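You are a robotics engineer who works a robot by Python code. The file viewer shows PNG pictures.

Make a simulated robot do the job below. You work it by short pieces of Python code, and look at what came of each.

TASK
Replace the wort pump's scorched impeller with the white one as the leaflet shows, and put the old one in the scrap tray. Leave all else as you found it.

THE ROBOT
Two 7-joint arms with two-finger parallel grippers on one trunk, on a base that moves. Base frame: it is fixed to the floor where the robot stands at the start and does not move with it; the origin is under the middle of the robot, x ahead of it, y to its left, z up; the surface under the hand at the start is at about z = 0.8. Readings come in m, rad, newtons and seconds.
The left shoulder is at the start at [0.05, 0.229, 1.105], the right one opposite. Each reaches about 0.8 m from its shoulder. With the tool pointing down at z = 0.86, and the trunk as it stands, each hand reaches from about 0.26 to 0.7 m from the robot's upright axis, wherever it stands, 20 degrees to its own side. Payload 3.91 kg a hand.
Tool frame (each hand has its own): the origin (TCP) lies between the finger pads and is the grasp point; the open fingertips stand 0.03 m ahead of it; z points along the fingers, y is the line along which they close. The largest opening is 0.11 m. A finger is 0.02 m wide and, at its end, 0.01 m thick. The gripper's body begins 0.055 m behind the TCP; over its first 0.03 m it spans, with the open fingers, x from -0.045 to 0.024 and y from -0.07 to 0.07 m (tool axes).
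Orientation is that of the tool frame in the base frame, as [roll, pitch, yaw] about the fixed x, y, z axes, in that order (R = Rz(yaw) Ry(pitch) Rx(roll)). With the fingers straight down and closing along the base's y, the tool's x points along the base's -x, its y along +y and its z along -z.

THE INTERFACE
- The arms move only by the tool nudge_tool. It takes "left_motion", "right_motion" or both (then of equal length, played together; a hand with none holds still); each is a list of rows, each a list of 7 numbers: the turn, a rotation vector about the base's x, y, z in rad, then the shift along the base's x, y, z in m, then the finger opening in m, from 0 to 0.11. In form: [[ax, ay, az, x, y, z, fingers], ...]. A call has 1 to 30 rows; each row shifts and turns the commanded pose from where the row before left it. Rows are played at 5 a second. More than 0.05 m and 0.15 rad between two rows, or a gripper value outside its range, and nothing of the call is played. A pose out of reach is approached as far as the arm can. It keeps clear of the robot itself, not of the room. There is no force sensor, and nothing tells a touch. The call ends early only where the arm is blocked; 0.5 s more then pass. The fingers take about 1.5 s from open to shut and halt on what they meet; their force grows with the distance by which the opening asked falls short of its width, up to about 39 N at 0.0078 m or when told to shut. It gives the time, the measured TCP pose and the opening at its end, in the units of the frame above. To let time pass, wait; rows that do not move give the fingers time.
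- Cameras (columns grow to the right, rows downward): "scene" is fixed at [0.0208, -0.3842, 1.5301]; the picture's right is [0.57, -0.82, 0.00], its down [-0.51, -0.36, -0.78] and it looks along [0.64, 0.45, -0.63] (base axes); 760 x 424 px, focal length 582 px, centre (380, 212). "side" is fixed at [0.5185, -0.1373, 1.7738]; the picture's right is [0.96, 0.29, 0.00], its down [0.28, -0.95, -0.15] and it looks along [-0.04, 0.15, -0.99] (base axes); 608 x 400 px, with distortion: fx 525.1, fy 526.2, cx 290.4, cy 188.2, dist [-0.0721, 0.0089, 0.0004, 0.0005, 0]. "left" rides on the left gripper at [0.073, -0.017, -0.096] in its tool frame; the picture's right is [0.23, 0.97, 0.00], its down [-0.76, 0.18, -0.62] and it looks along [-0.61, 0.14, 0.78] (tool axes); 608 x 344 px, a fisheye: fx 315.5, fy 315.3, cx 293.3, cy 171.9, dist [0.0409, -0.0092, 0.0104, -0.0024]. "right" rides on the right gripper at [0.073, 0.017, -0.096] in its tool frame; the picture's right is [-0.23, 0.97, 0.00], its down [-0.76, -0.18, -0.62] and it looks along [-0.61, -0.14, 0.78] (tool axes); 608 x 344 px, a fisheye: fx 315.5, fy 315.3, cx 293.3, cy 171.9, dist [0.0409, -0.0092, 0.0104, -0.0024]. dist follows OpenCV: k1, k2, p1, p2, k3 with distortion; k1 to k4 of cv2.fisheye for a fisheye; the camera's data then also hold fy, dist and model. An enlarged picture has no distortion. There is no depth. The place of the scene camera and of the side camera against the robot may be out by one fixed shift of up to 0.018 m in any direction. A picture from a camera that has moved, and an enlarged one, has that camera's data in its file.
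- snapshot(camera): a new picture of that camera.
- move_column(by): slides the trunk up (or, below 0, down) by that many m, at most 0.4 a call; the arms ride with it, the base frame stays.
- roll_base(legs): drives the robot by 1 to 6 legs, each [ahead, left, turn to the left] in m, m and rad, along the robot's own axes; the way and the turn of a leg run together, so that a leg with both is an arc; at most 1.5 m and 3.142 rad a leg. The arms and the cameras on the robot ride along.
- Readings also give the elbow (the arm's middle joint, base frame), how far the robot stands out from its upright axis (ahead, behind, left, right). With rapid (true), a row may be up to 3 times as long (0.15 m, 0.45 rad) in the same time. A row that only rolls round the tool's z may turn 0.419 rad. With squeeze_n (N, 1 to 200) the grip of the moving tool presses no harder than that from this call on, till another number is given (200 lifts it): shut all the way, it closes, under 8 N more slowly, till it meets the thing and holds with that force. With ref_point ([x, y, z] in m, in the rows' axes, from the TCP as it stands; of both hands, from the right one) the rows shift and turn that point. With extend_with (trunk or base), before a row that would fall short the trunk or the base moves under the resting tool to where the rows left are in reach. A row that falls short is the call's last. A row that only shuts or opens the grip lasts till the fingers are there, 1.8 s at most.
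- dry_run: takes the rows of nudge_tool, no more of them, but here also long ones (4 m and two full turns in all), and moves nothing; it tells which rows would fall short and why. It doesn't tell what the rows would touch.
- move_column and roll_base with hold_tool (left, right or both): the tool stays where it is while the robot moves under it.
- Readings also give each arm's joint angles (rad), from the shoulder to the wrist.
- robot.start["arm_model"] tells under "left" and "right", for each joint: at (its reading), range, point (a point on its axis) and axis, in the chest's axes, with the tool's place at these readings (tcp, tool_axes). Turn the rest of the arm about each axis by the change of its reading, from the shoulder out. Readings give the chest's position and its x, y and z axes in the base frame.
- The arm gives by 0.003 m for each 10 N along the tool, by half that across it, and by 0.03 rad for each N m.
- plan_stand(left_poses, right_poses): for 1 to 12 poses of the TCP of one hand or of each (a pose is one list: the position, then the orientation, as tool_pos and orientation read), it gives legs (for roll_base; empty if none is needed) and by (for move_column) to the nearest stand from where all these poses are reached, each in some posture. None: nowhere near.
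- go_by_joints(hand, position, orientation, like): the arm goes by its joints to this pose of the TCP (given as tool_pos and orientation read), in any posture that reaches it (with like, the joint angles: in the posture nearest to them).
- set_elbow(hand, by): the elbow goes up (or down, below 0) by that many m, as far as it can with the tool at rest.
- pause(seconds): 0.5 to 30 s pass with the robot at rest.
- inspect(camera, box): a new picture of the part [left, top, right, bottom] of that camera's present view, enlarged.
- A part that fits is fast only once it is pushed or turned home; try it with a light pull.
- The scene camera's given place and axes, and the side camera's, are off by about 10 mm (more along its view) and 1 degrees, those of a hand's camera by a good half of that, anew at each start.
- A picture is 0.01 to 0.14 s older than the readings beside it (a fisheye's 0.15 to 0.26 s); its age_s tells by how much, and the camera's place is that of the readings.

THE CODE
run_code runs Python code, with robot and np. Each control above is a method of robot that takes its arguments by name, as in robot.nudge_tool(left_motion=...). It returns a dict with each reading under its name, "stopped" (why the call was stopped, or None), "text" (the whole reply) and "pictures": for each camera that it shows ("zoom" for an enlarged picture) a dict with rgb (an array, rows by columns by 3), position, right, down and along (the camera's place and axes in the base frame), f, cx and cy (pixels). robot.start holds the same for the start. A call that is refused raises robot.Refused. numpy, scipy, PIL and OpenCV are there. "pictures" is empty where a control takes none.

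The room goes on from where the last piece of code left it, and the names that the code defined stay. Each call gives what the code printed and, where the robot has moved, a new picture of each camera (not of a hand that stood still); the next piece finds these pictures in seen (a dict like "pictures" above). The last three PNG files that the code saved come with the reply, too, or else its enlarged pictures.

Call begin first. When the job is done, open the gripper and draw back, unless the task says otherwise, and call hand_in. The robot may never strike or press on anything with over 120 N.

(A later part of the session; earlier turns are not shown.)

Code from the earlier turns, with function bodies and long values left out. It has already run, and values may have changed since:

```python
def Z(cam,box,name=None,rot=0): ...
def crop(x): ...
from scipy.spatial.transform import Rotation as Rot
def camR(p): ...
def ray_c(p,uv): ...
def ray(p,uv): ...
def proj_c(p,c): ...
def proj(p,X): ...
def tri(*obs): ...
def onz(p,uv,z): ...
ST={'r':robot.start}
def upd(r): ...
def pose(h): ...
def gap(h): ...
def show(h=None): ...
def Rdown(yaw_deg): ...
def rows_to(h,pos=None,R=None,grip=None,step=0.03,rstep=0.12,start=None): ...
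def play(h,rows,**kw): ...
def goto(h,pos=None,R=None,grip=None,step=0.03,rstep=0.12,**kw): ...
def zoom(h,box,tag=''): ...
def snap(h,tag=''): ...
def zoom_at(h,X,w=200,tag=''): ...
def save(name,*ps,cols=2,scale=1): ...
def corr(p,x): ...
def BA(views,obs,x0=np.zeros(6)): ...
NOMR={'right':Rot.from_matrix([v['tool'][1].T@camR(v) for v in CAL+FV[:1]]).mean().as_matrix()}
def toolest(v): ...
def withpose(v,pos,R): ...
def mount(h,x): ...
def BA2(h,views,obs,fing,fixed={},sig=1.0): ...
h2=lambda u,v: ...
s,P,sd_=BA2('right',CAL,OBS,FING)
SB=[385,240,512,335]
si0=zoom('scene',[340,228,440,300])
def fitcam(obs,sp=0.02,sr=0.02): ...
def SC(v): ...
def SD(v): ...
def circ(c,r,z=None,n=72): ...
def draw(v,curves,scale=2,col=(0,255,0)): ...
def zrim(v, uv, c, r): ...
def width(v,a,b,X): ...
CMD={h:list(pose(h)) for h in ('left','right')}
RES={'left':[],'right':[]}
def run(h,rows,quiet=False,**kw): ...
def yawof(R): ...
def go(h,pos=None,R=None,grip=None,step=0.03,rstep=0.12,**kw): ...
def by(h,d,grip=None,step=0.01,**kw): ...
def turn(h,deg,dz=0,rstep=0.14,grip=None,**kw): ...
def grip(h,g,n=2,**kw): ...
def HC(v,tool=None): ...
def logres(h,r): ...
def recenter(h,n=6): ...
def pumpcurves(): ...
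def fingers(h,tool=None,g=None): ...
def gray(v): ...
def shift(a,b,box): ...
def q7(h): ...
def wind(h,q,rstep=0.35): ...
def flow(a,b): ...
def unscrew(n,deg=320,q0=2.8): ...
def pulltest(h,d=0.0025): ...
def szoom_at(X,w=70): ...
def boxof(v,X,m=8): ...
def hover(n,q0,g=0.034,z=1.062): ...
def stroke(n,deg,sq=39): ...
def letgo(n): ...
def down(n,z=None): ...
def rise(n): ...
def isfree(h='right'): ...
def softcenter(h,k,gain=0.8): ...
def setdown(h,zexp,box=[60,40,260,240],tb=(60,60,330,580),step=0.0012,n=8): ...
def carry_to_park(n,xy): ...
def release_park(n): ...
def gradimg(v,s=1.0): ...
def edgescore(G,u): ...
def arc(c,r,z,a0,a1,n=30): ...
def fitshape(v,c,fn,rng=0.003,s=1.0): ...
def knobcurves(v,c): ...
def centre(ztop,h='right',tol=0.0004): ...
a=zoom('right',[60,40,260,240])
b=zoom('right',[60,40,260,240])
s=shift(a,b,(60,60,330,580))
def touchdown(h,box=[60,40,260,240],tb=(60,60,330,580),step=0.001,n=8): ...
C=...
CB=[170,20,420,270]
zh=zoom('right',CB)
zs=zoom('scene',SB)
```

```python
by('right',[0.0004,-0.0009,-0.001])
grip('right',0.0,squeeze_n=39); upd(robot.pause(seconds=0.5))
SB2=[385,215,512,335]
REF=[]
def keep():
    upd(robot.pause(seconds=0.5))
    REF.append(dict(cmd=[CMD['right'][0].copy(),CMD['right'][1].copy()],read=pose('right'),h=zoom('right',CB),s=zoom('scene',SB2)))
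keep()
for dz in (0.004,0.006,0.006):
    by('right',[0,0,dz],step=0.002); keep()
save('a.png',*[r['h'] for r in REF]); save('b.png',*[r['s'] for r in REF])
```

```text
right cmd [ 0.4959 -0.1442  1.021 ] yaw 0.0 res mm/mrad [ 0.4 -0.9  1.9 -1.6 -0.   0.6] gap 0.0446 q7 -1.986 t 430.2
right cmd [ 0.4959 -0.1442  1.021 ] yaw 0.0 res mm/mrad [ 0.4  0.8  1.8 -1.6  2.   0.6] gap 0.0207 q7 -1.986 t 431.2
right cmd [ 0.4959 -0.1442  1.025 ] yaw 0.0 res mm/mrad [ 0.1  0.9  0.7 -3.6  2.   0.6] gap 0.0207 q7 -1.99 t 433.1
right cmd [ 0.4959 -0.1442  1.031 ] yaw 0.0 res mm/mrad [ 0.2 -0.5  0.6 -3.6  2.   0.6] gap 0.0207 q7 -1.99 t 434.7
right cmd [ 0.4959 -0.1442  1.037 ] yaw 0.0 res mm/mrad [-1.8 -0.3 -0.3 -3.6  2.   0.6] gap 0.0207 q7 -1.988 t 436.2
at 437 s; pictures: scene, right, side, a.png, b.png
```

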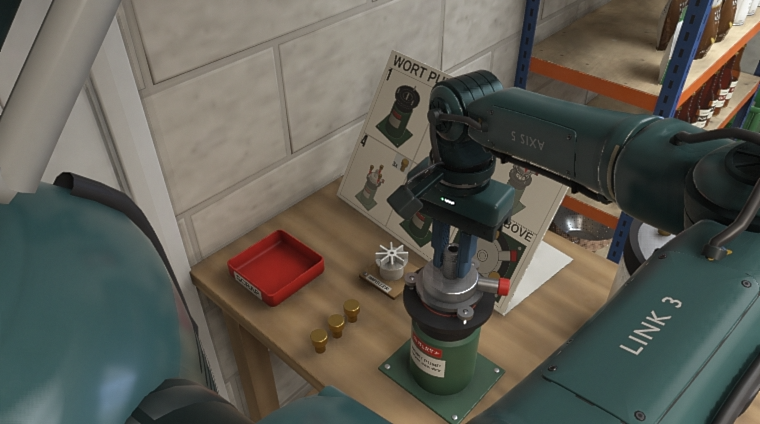

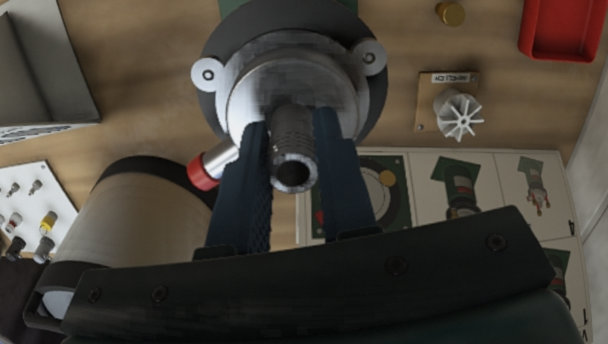

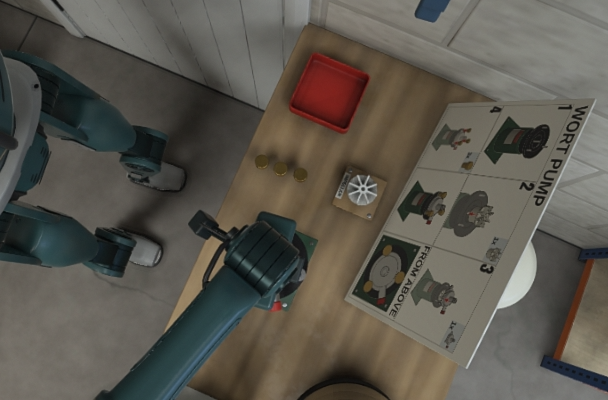

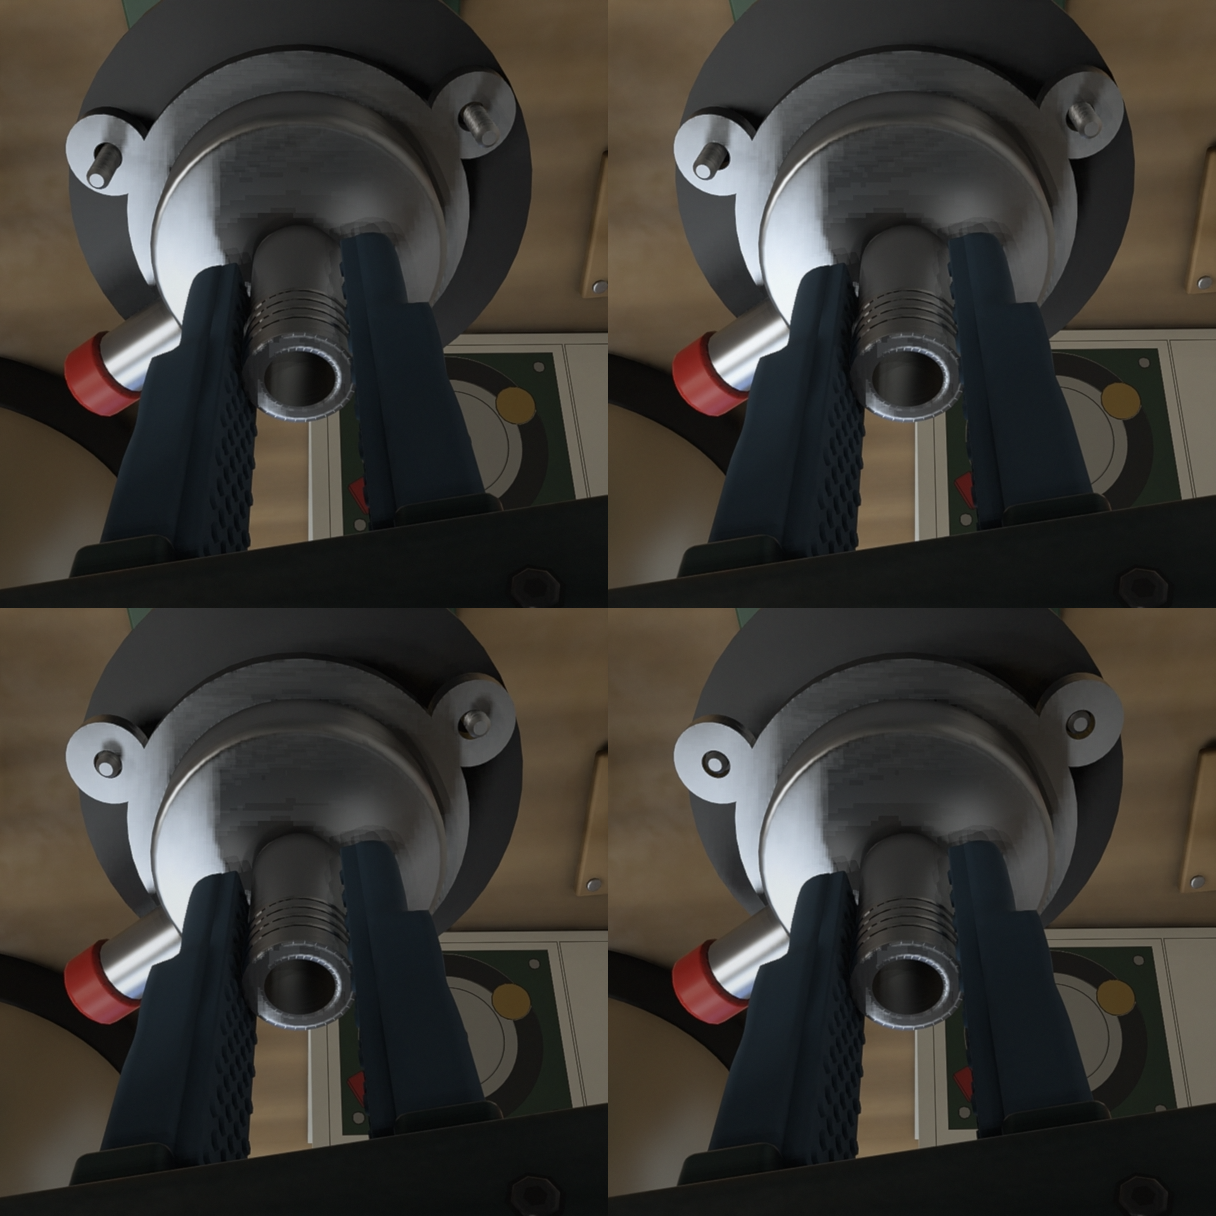

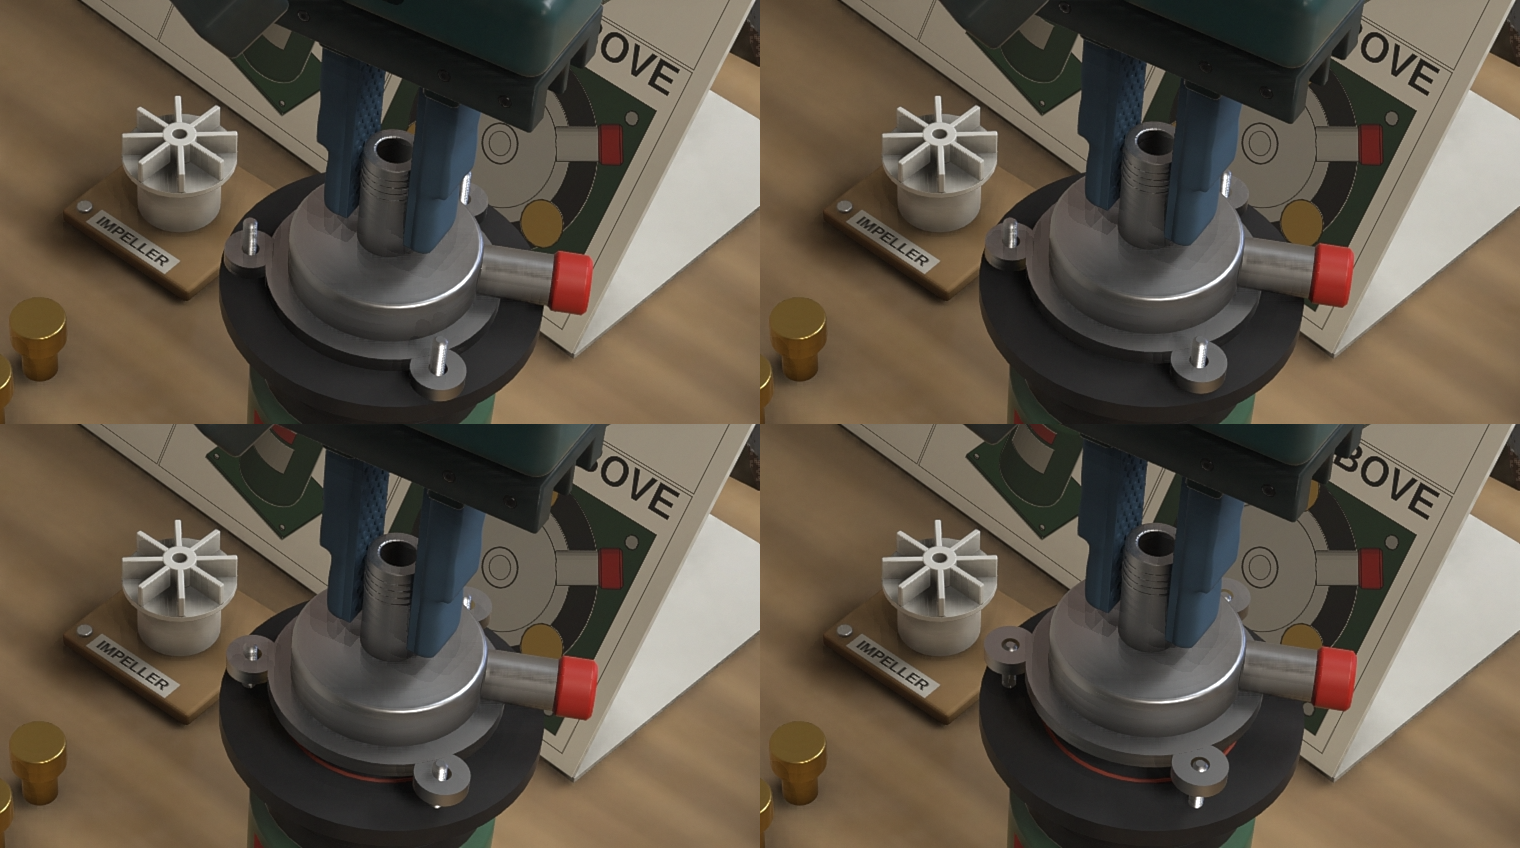

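```python
for dz in (0.004,0.004,0.005,0.01):
    by('right',[0,0,dz],step=0.002); keep()
by('right',[0,0,0.04],step=0.008); keep()
by('right',[0,0,0.07],step=0.015)
go('right',[0.46,-0.36,1.18],step=0.02); print(ST['r']['right_elbow'],gap('right'))
upd(robot.pause(seconds=0.5))
so0=zoom('scene',SB); do0=zoom('side',[215,205,325,315]); save('a.png',so0,scale=2); save('b.png',do0,scale=2); save('c.png',*[r['s'] for r in REF[4:8]])
```

```text
right cmd [ 0.4959 -0.1442  1.041 ] yaw 0.0 res mm/mrad [-1.1  0.3  1.3 -3.6  2.   0.6] gap 0.0207 q7 -1.99 t 437.6
right cmd [ 0.4959 -0.1442  1.045 ] yaw 0.0 res mm/mrad [-0.9  0.   1.1 -3.6  2.   0.6] gap 0.0207 q7 -1.99 t 439.0
right cmd [ 0.4959 -0.1442  1.05  ] yaw 0.0 res mm/mrad [-1.3 -0.5  0.2 -3.6  2.   0.6] gap 0.0207 q7 -1.991 t 440.4
right cmd [ 0.4959 -0.1442  1.06  ] yaw 0.0 res mm/mrad [ 0.6  0.5  1.1 -3.6  2.   0.6] gap 0.0207 q7 -1.995 t 442.6
right cmd [ 0.4959 -0.1442  1.1   ] yaw 0.0 res mm/mrad [ 0.1  0.7  1.7 -3.6  2.   0.6] gap 0.0207 q7 -2.005 t 444.6
right cmd [ 0.4959 -0.1442  1.17  ] yaw 0.0 res mm/mrad [-1.   1.   0.8 -3.6  2.   0.6] gap 0.0207 q7 -2.033 t 446.5
right cmd [ 0.46 -0.36  1.18] yaw 0.0 res mm/mrad [-0.4  0.8 -0.3 -3.6  2.   0.6] gap 0.0207 q7 -2.316 t 449.2
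[0.2425, -0.5672, 1.3326] 0.0207
at 450 s; pictures: scene, right, side, a.png, b.png, c.png
```

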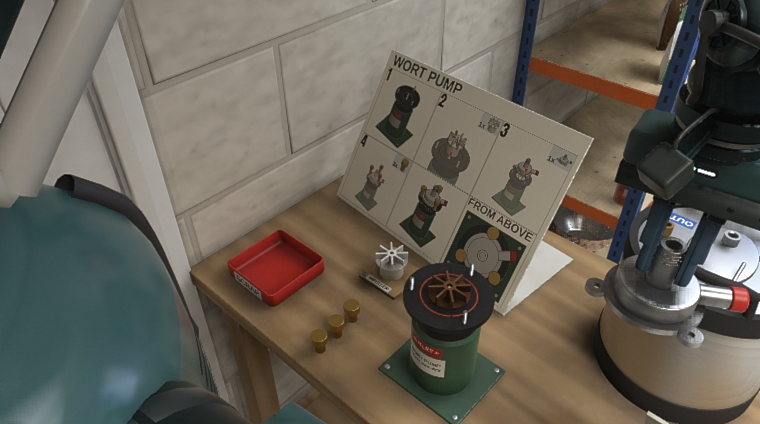

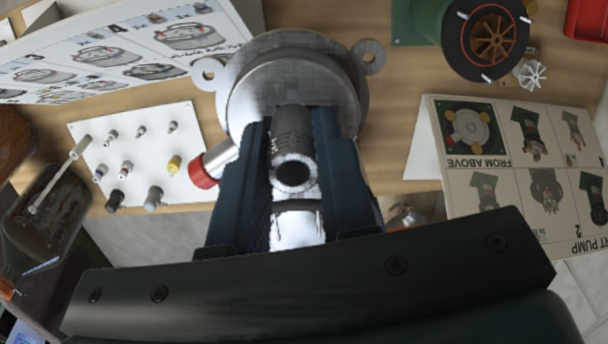

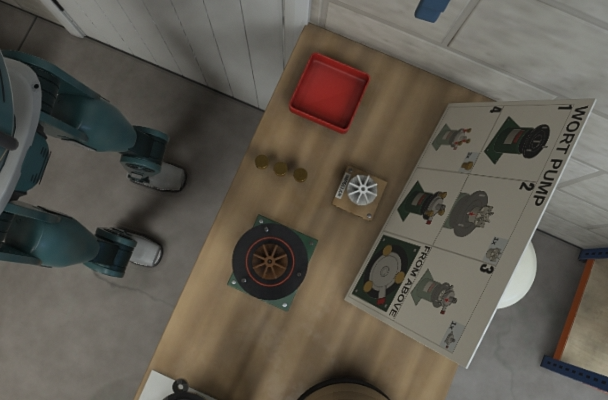

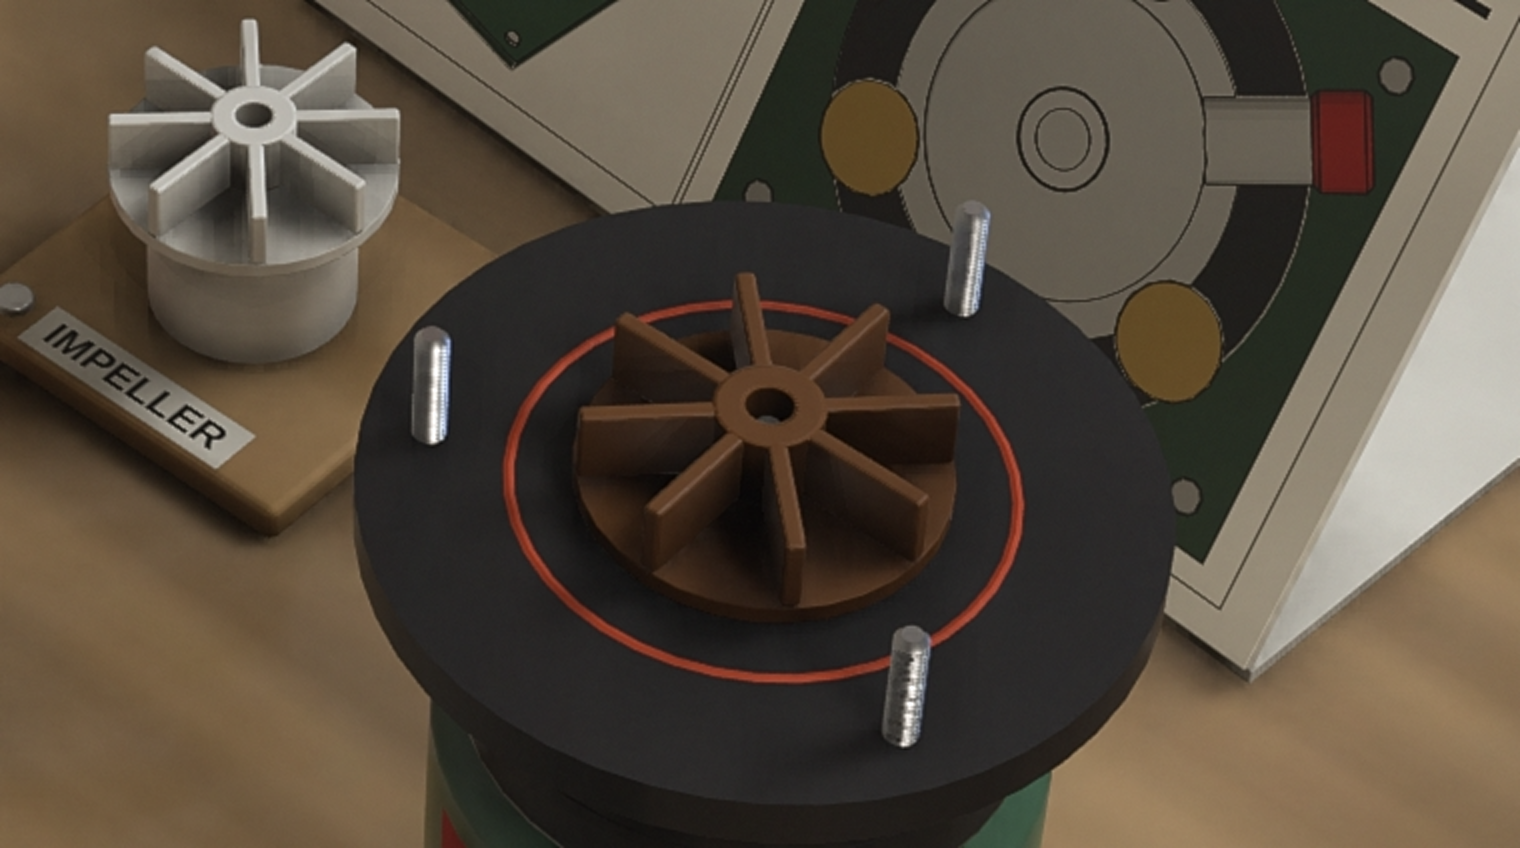

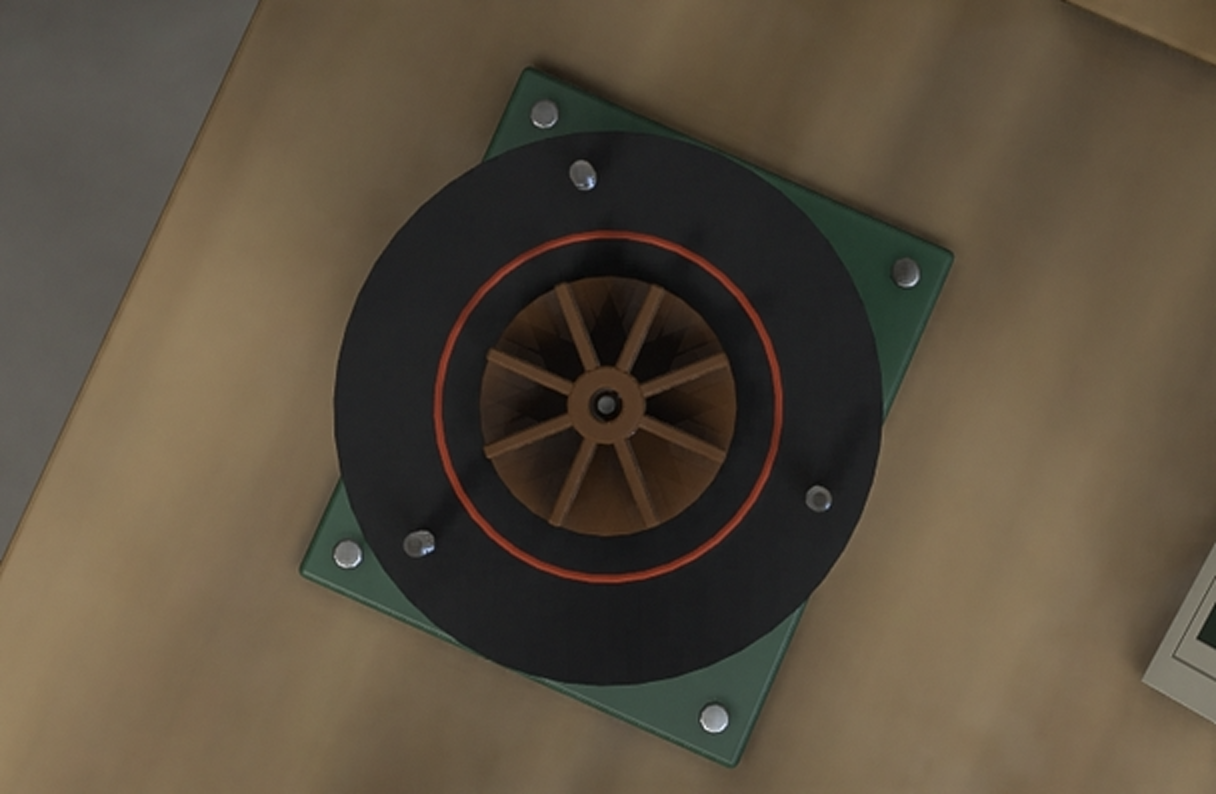

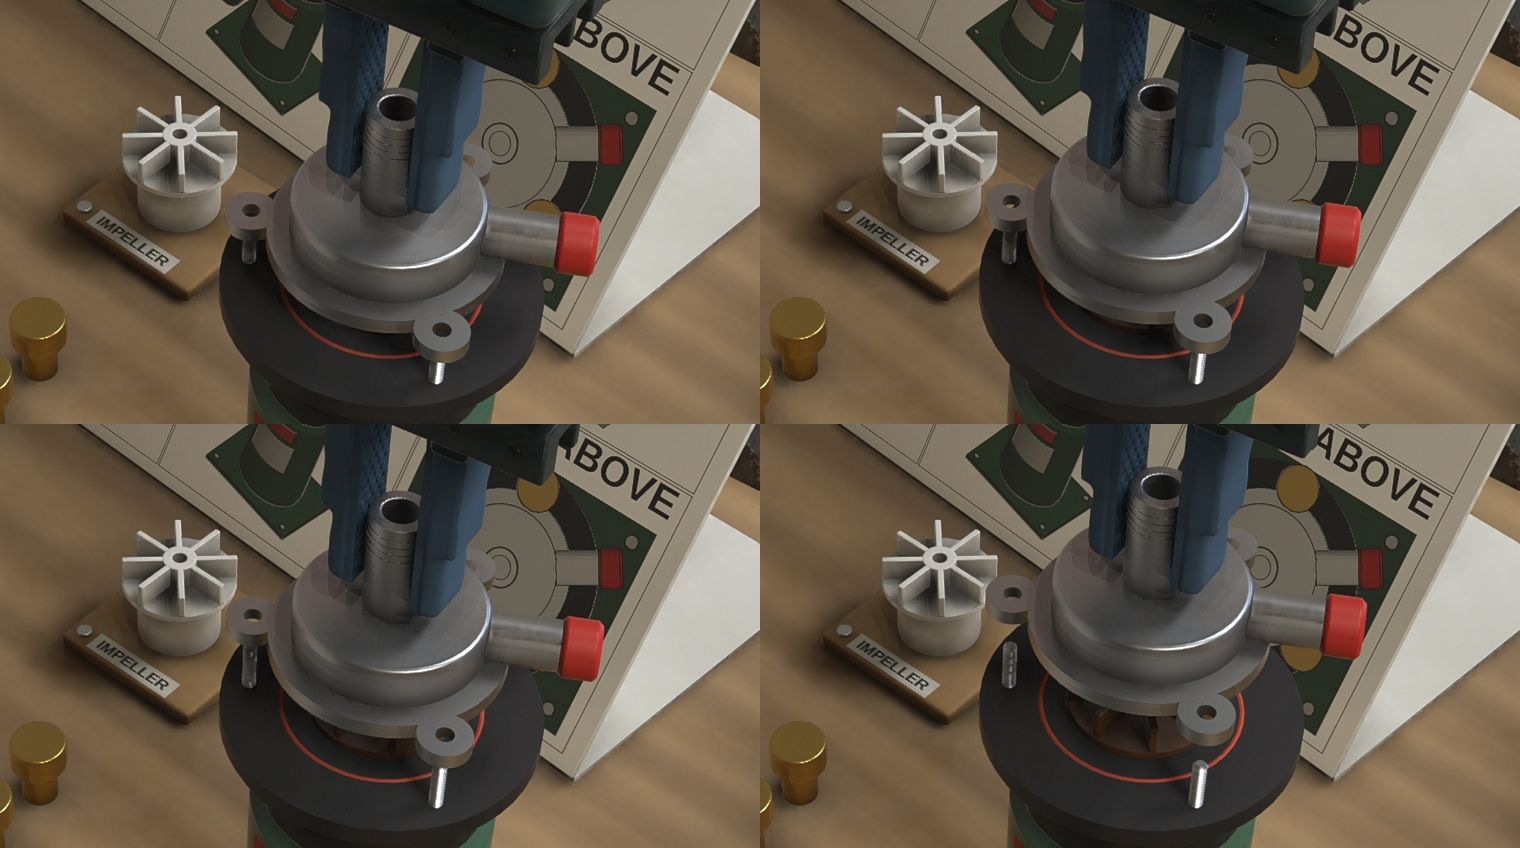

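```python
IO,e=tri((SC(so0),h2(770,404)),(SD(do0),h2(606,404))); print('old top',IO,e)
def vanes(v,pts,c):
    out=[]
    for uv in pts:
        X=onz(v,h2(*uv),c[2]); d=X-c; out.append((round(np.degrees(np.arctan2(d[1],d[0]))%45,1),round(np.hypot(*d[:2]),4)))
    return [(float(a),float(b)) for a,b in out]
print(vanes(SC(so0),[(746,274),(883,307),(960,400),(925,497),(796,546),(652,511),(580,413),(622,316)],IO))
print('vane foot',zrim(SC(so0),h2(790,603),IO,0.0252),'disc bottom',zrim(SC(so0),h2(765,622),IO,0.0255))
dn=zoom('side',[320,150,400,230]); save('a.png',dn,scale=2)
IN=np.array([0.6126,0.0237,0.8539])
print(vanes(SC(si0),[(776,168),(909,201),(973,290),(925,383),(787,428),(648,390),(590,298),(645,206)],IN))
print('spare vane foot',zrim(SC(si0),h2(787,487),IN,0.0252),'disc bottom',zrim(SC(si0),h2(780,503),IN,0.0255),'can d',width(SC(si0),h2(640,500),h2(920,500),IN-[0,0,.03]),'can bottom',zrim(SC(si0),h2(780,619),IN,0.019))
ts=zoom('scene',[215,215,335,315]); td=zoom('side',[275,40,385,145]); save('b.png',ts,td)
STUD={}
for n,a,b in [('nL',(432,335),(581,173)),('nF',(974,209),(818,497)),('nR',(911,635),(415,543))]:
    STUD[n],e=tri((SC(so0),h2(*a)),(SD(do0),h2(*b))); print(n,STUD[n],e,P[n])
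go('left',[0.57,0.08,1.30],step=0.02); print(ST['r']['left_elbow'])
go('left',[0.54,-0.02,1.22],step=0.02); print(ST['r']['left_elbow'])
go('left',[0.495,-0.143,1.12],step=0.02); print(ST['r']['left_elbow'], ST['r']['left_joint angles'])
```

```text
old top [ 0.4953 -0.1433  0.9755] [0.0001, 0.0001]
[(37.4, 0.026), (37.2, 0.0262), (36.9, 0.0266), (38.4, 0.0263), (37.6, 0.0264), (38.2, 0.0267), (38.1, 0.0265), (37.9, 0.0261)]
vane foot 0.962760695544542 disc bottom 0.9592274237823842
[(35.4, 0.0258), (35.5, 0.0263), (35.6, 0.0268), (37.0, 0.0269), (36.6, 0.0271), (37.3, 0.0267), (37.5, 0.0262), (36.3, 0.0258)]
spare vane foot 0.8408983547010216 disc bottom 0.8381606234257415 can d 0.039548633231593924 can bottom 0.8091107090779348
nL [ 0.4766 -0.0995  0.9793] [0.0003, 0.0003] [ 0.4766 -0.0994  0.9973]
nF [ 0.5422 -0.1492  0.9793] [0.0004, 0.0004] [ 0.5428 -0.1496  0.9977]
nR [ 0.4664 -0.181   0.9786] [0.0002, 0.0002] [ 0.4665 -0.1808  0.9978]
left cmd [0.57 0.08 1.3 ] yaw -0.0 res mm/mrad [ 0.5 -0.2 -1.7 -1.6  2.   0.6] gap 0.11 q7 -2.58 t 451.4
[0.3167, 0.2195, 1.4045]
left cmd [ 0.54 -0.02  1.22] yaw -0.0 res mm/mrad [ 0.8 -0.4  0.1 -1.6  2.   0.6] gap 0.11 q7 -2.274 t 453.3
[0.3346, 0.1959, 1.3855]
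left cmd [ 0.495 -0.143  1.12 ] yaw -0.0 res mm/mrad [ 1.6 -2.9 -0.5 -3.6  2.   0.6] gap 0.11 q7 -2.0 t 455.6
[0.3582, 0.1138, 1.349] [1.897, 0.021, -1.871, 1.244, -1.164, 1.415, -2.0]
at 456 s; pictures: scene, left, side, a.png, b.png
```

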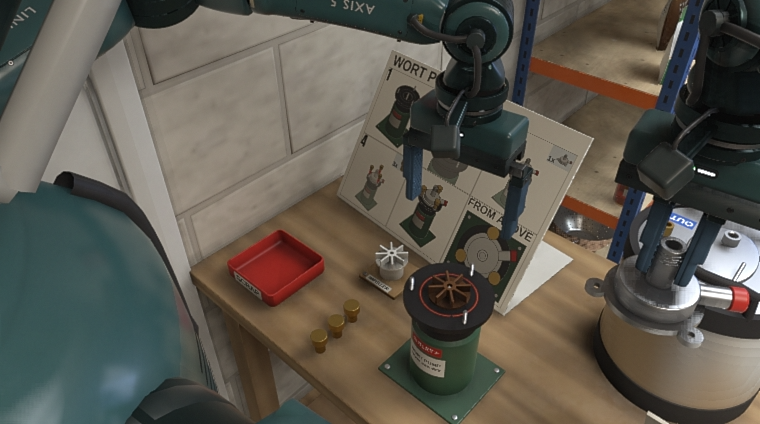

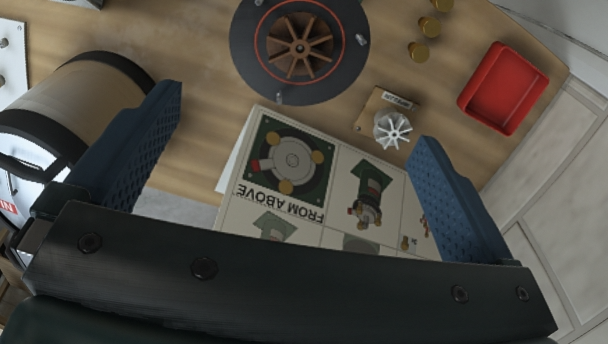

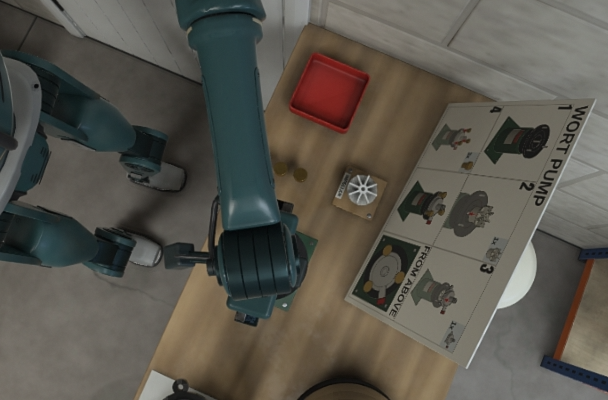

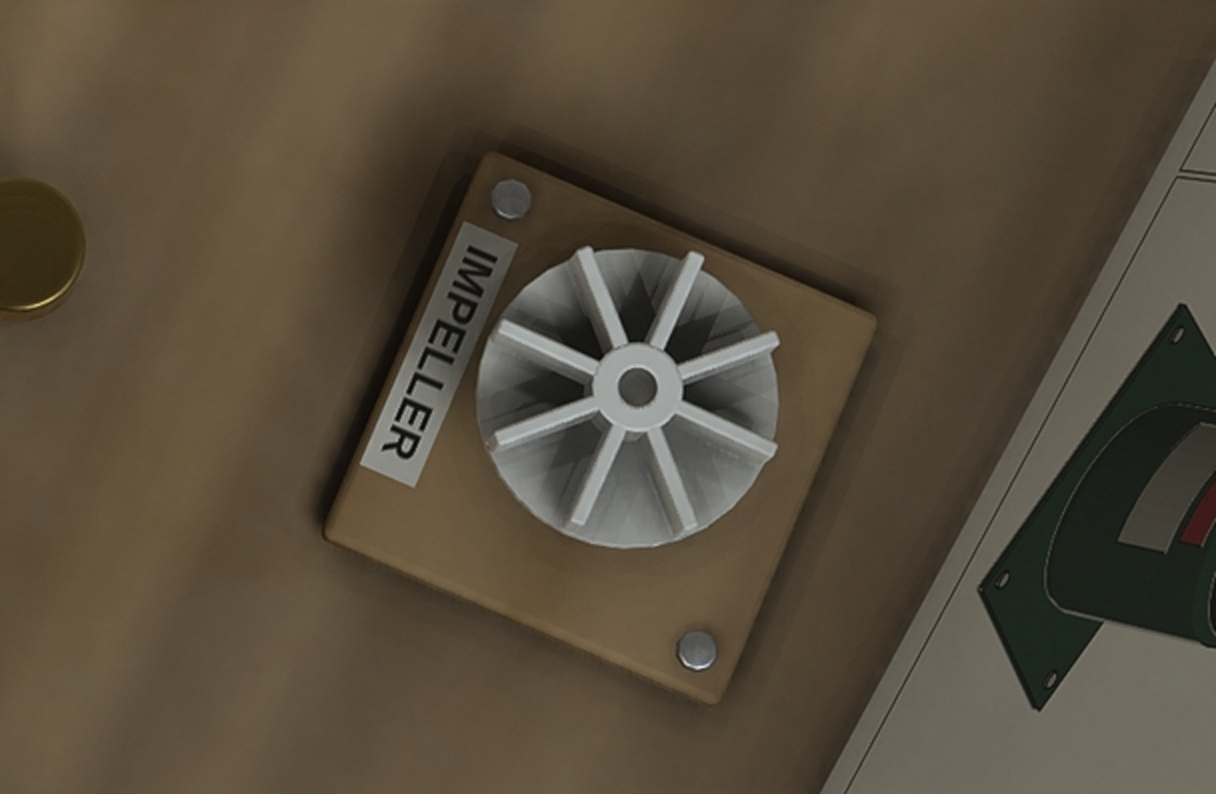

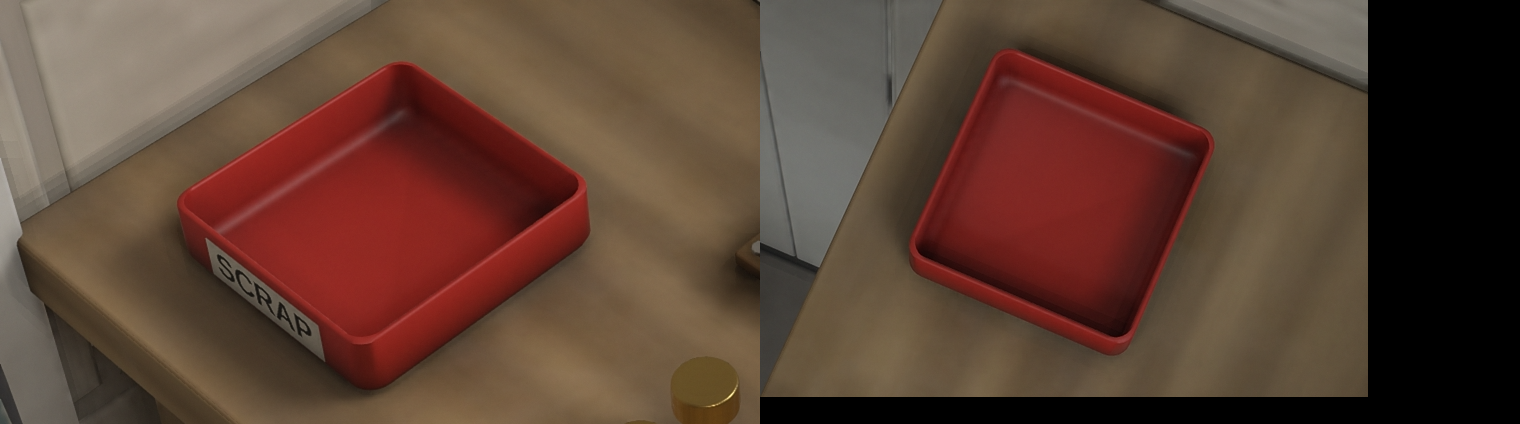

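```python
LV=[]; k=len(RES['left'])
for pos,yaw,g in [([0.47,-0.143,1.10],-7.3,0.11),([0.49,-0.135,1.07],-45,0.07),([0.49,-0.145,1.07],45,0.03),([0.4953,-0.1433,1.05],-7.3,0.07)]:
    go('left',pos,Rdown(yaw),grip=g,step=0.02); grip('left',g,quiet=True); upd(robot.pause(seconds=0.5))
    z=zoom('left',[150,0,450,260]); z['gap']=gap('left'); z['cmd']=[CMD['left'][0].copy(),CMD['left'][1].copy()]; LV.append(z)
print(np.mean(RES['left'][k:],0)*1000)
print(Rot.from_matrix([NOMR['left'].T@v['tool'][1].T@camR(v) for v in LV]).as_rotvec())
save('a.png',LV[0],scale=2);save('b.png',LV[3],scale=2);save('c.png',LV[1],LV[2],scale=1.5)
```

```text
left cmd [ 0.47  -0.143  1.1  ] yaw -7.3 res mm/mrad [ 3.1 -0.   1.9  0.6 -1.  -0.8] gap 0.11 q7 -2.033 t 456.5
left cmd [ 0.49  -0.135  1.07 ] yaw -45.0 res mm/mrad [ 0.4 -2.4 -0.   3.6  3.   0.2] gap 0.07 q7 -2.728 t 459.2
left cmd [ 0.49  -0.145  1.07 ] yaw 45.0 res mm/mrad [ 1.1 -1.9  0.3  2.6 -4.  -1.2] gap 0.0299 q7 -1.19 t 463.5
left cmd [ 0.4953 -0.1433  1.05  ] yaw -7.3 res mm/mrad [ 2.4 -1.   1.3  0.6 -2.  -1.8] gap 0.0699 q7 -2.096 t 466.5
[ 1.825  -1.1875  1.0125  1.7168 -1.0014 -1.7825]
[[-0.0011 -0.0009  0.0017]
 [ 0.0032 -0.0013  0.0025]
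 [ 0.0019  0.0003 -0.0001]
 [ 0.0017 -0.001   0.0003]]
at 467 s; pictures: scene, left, side, a.png, b.png, c.png
```

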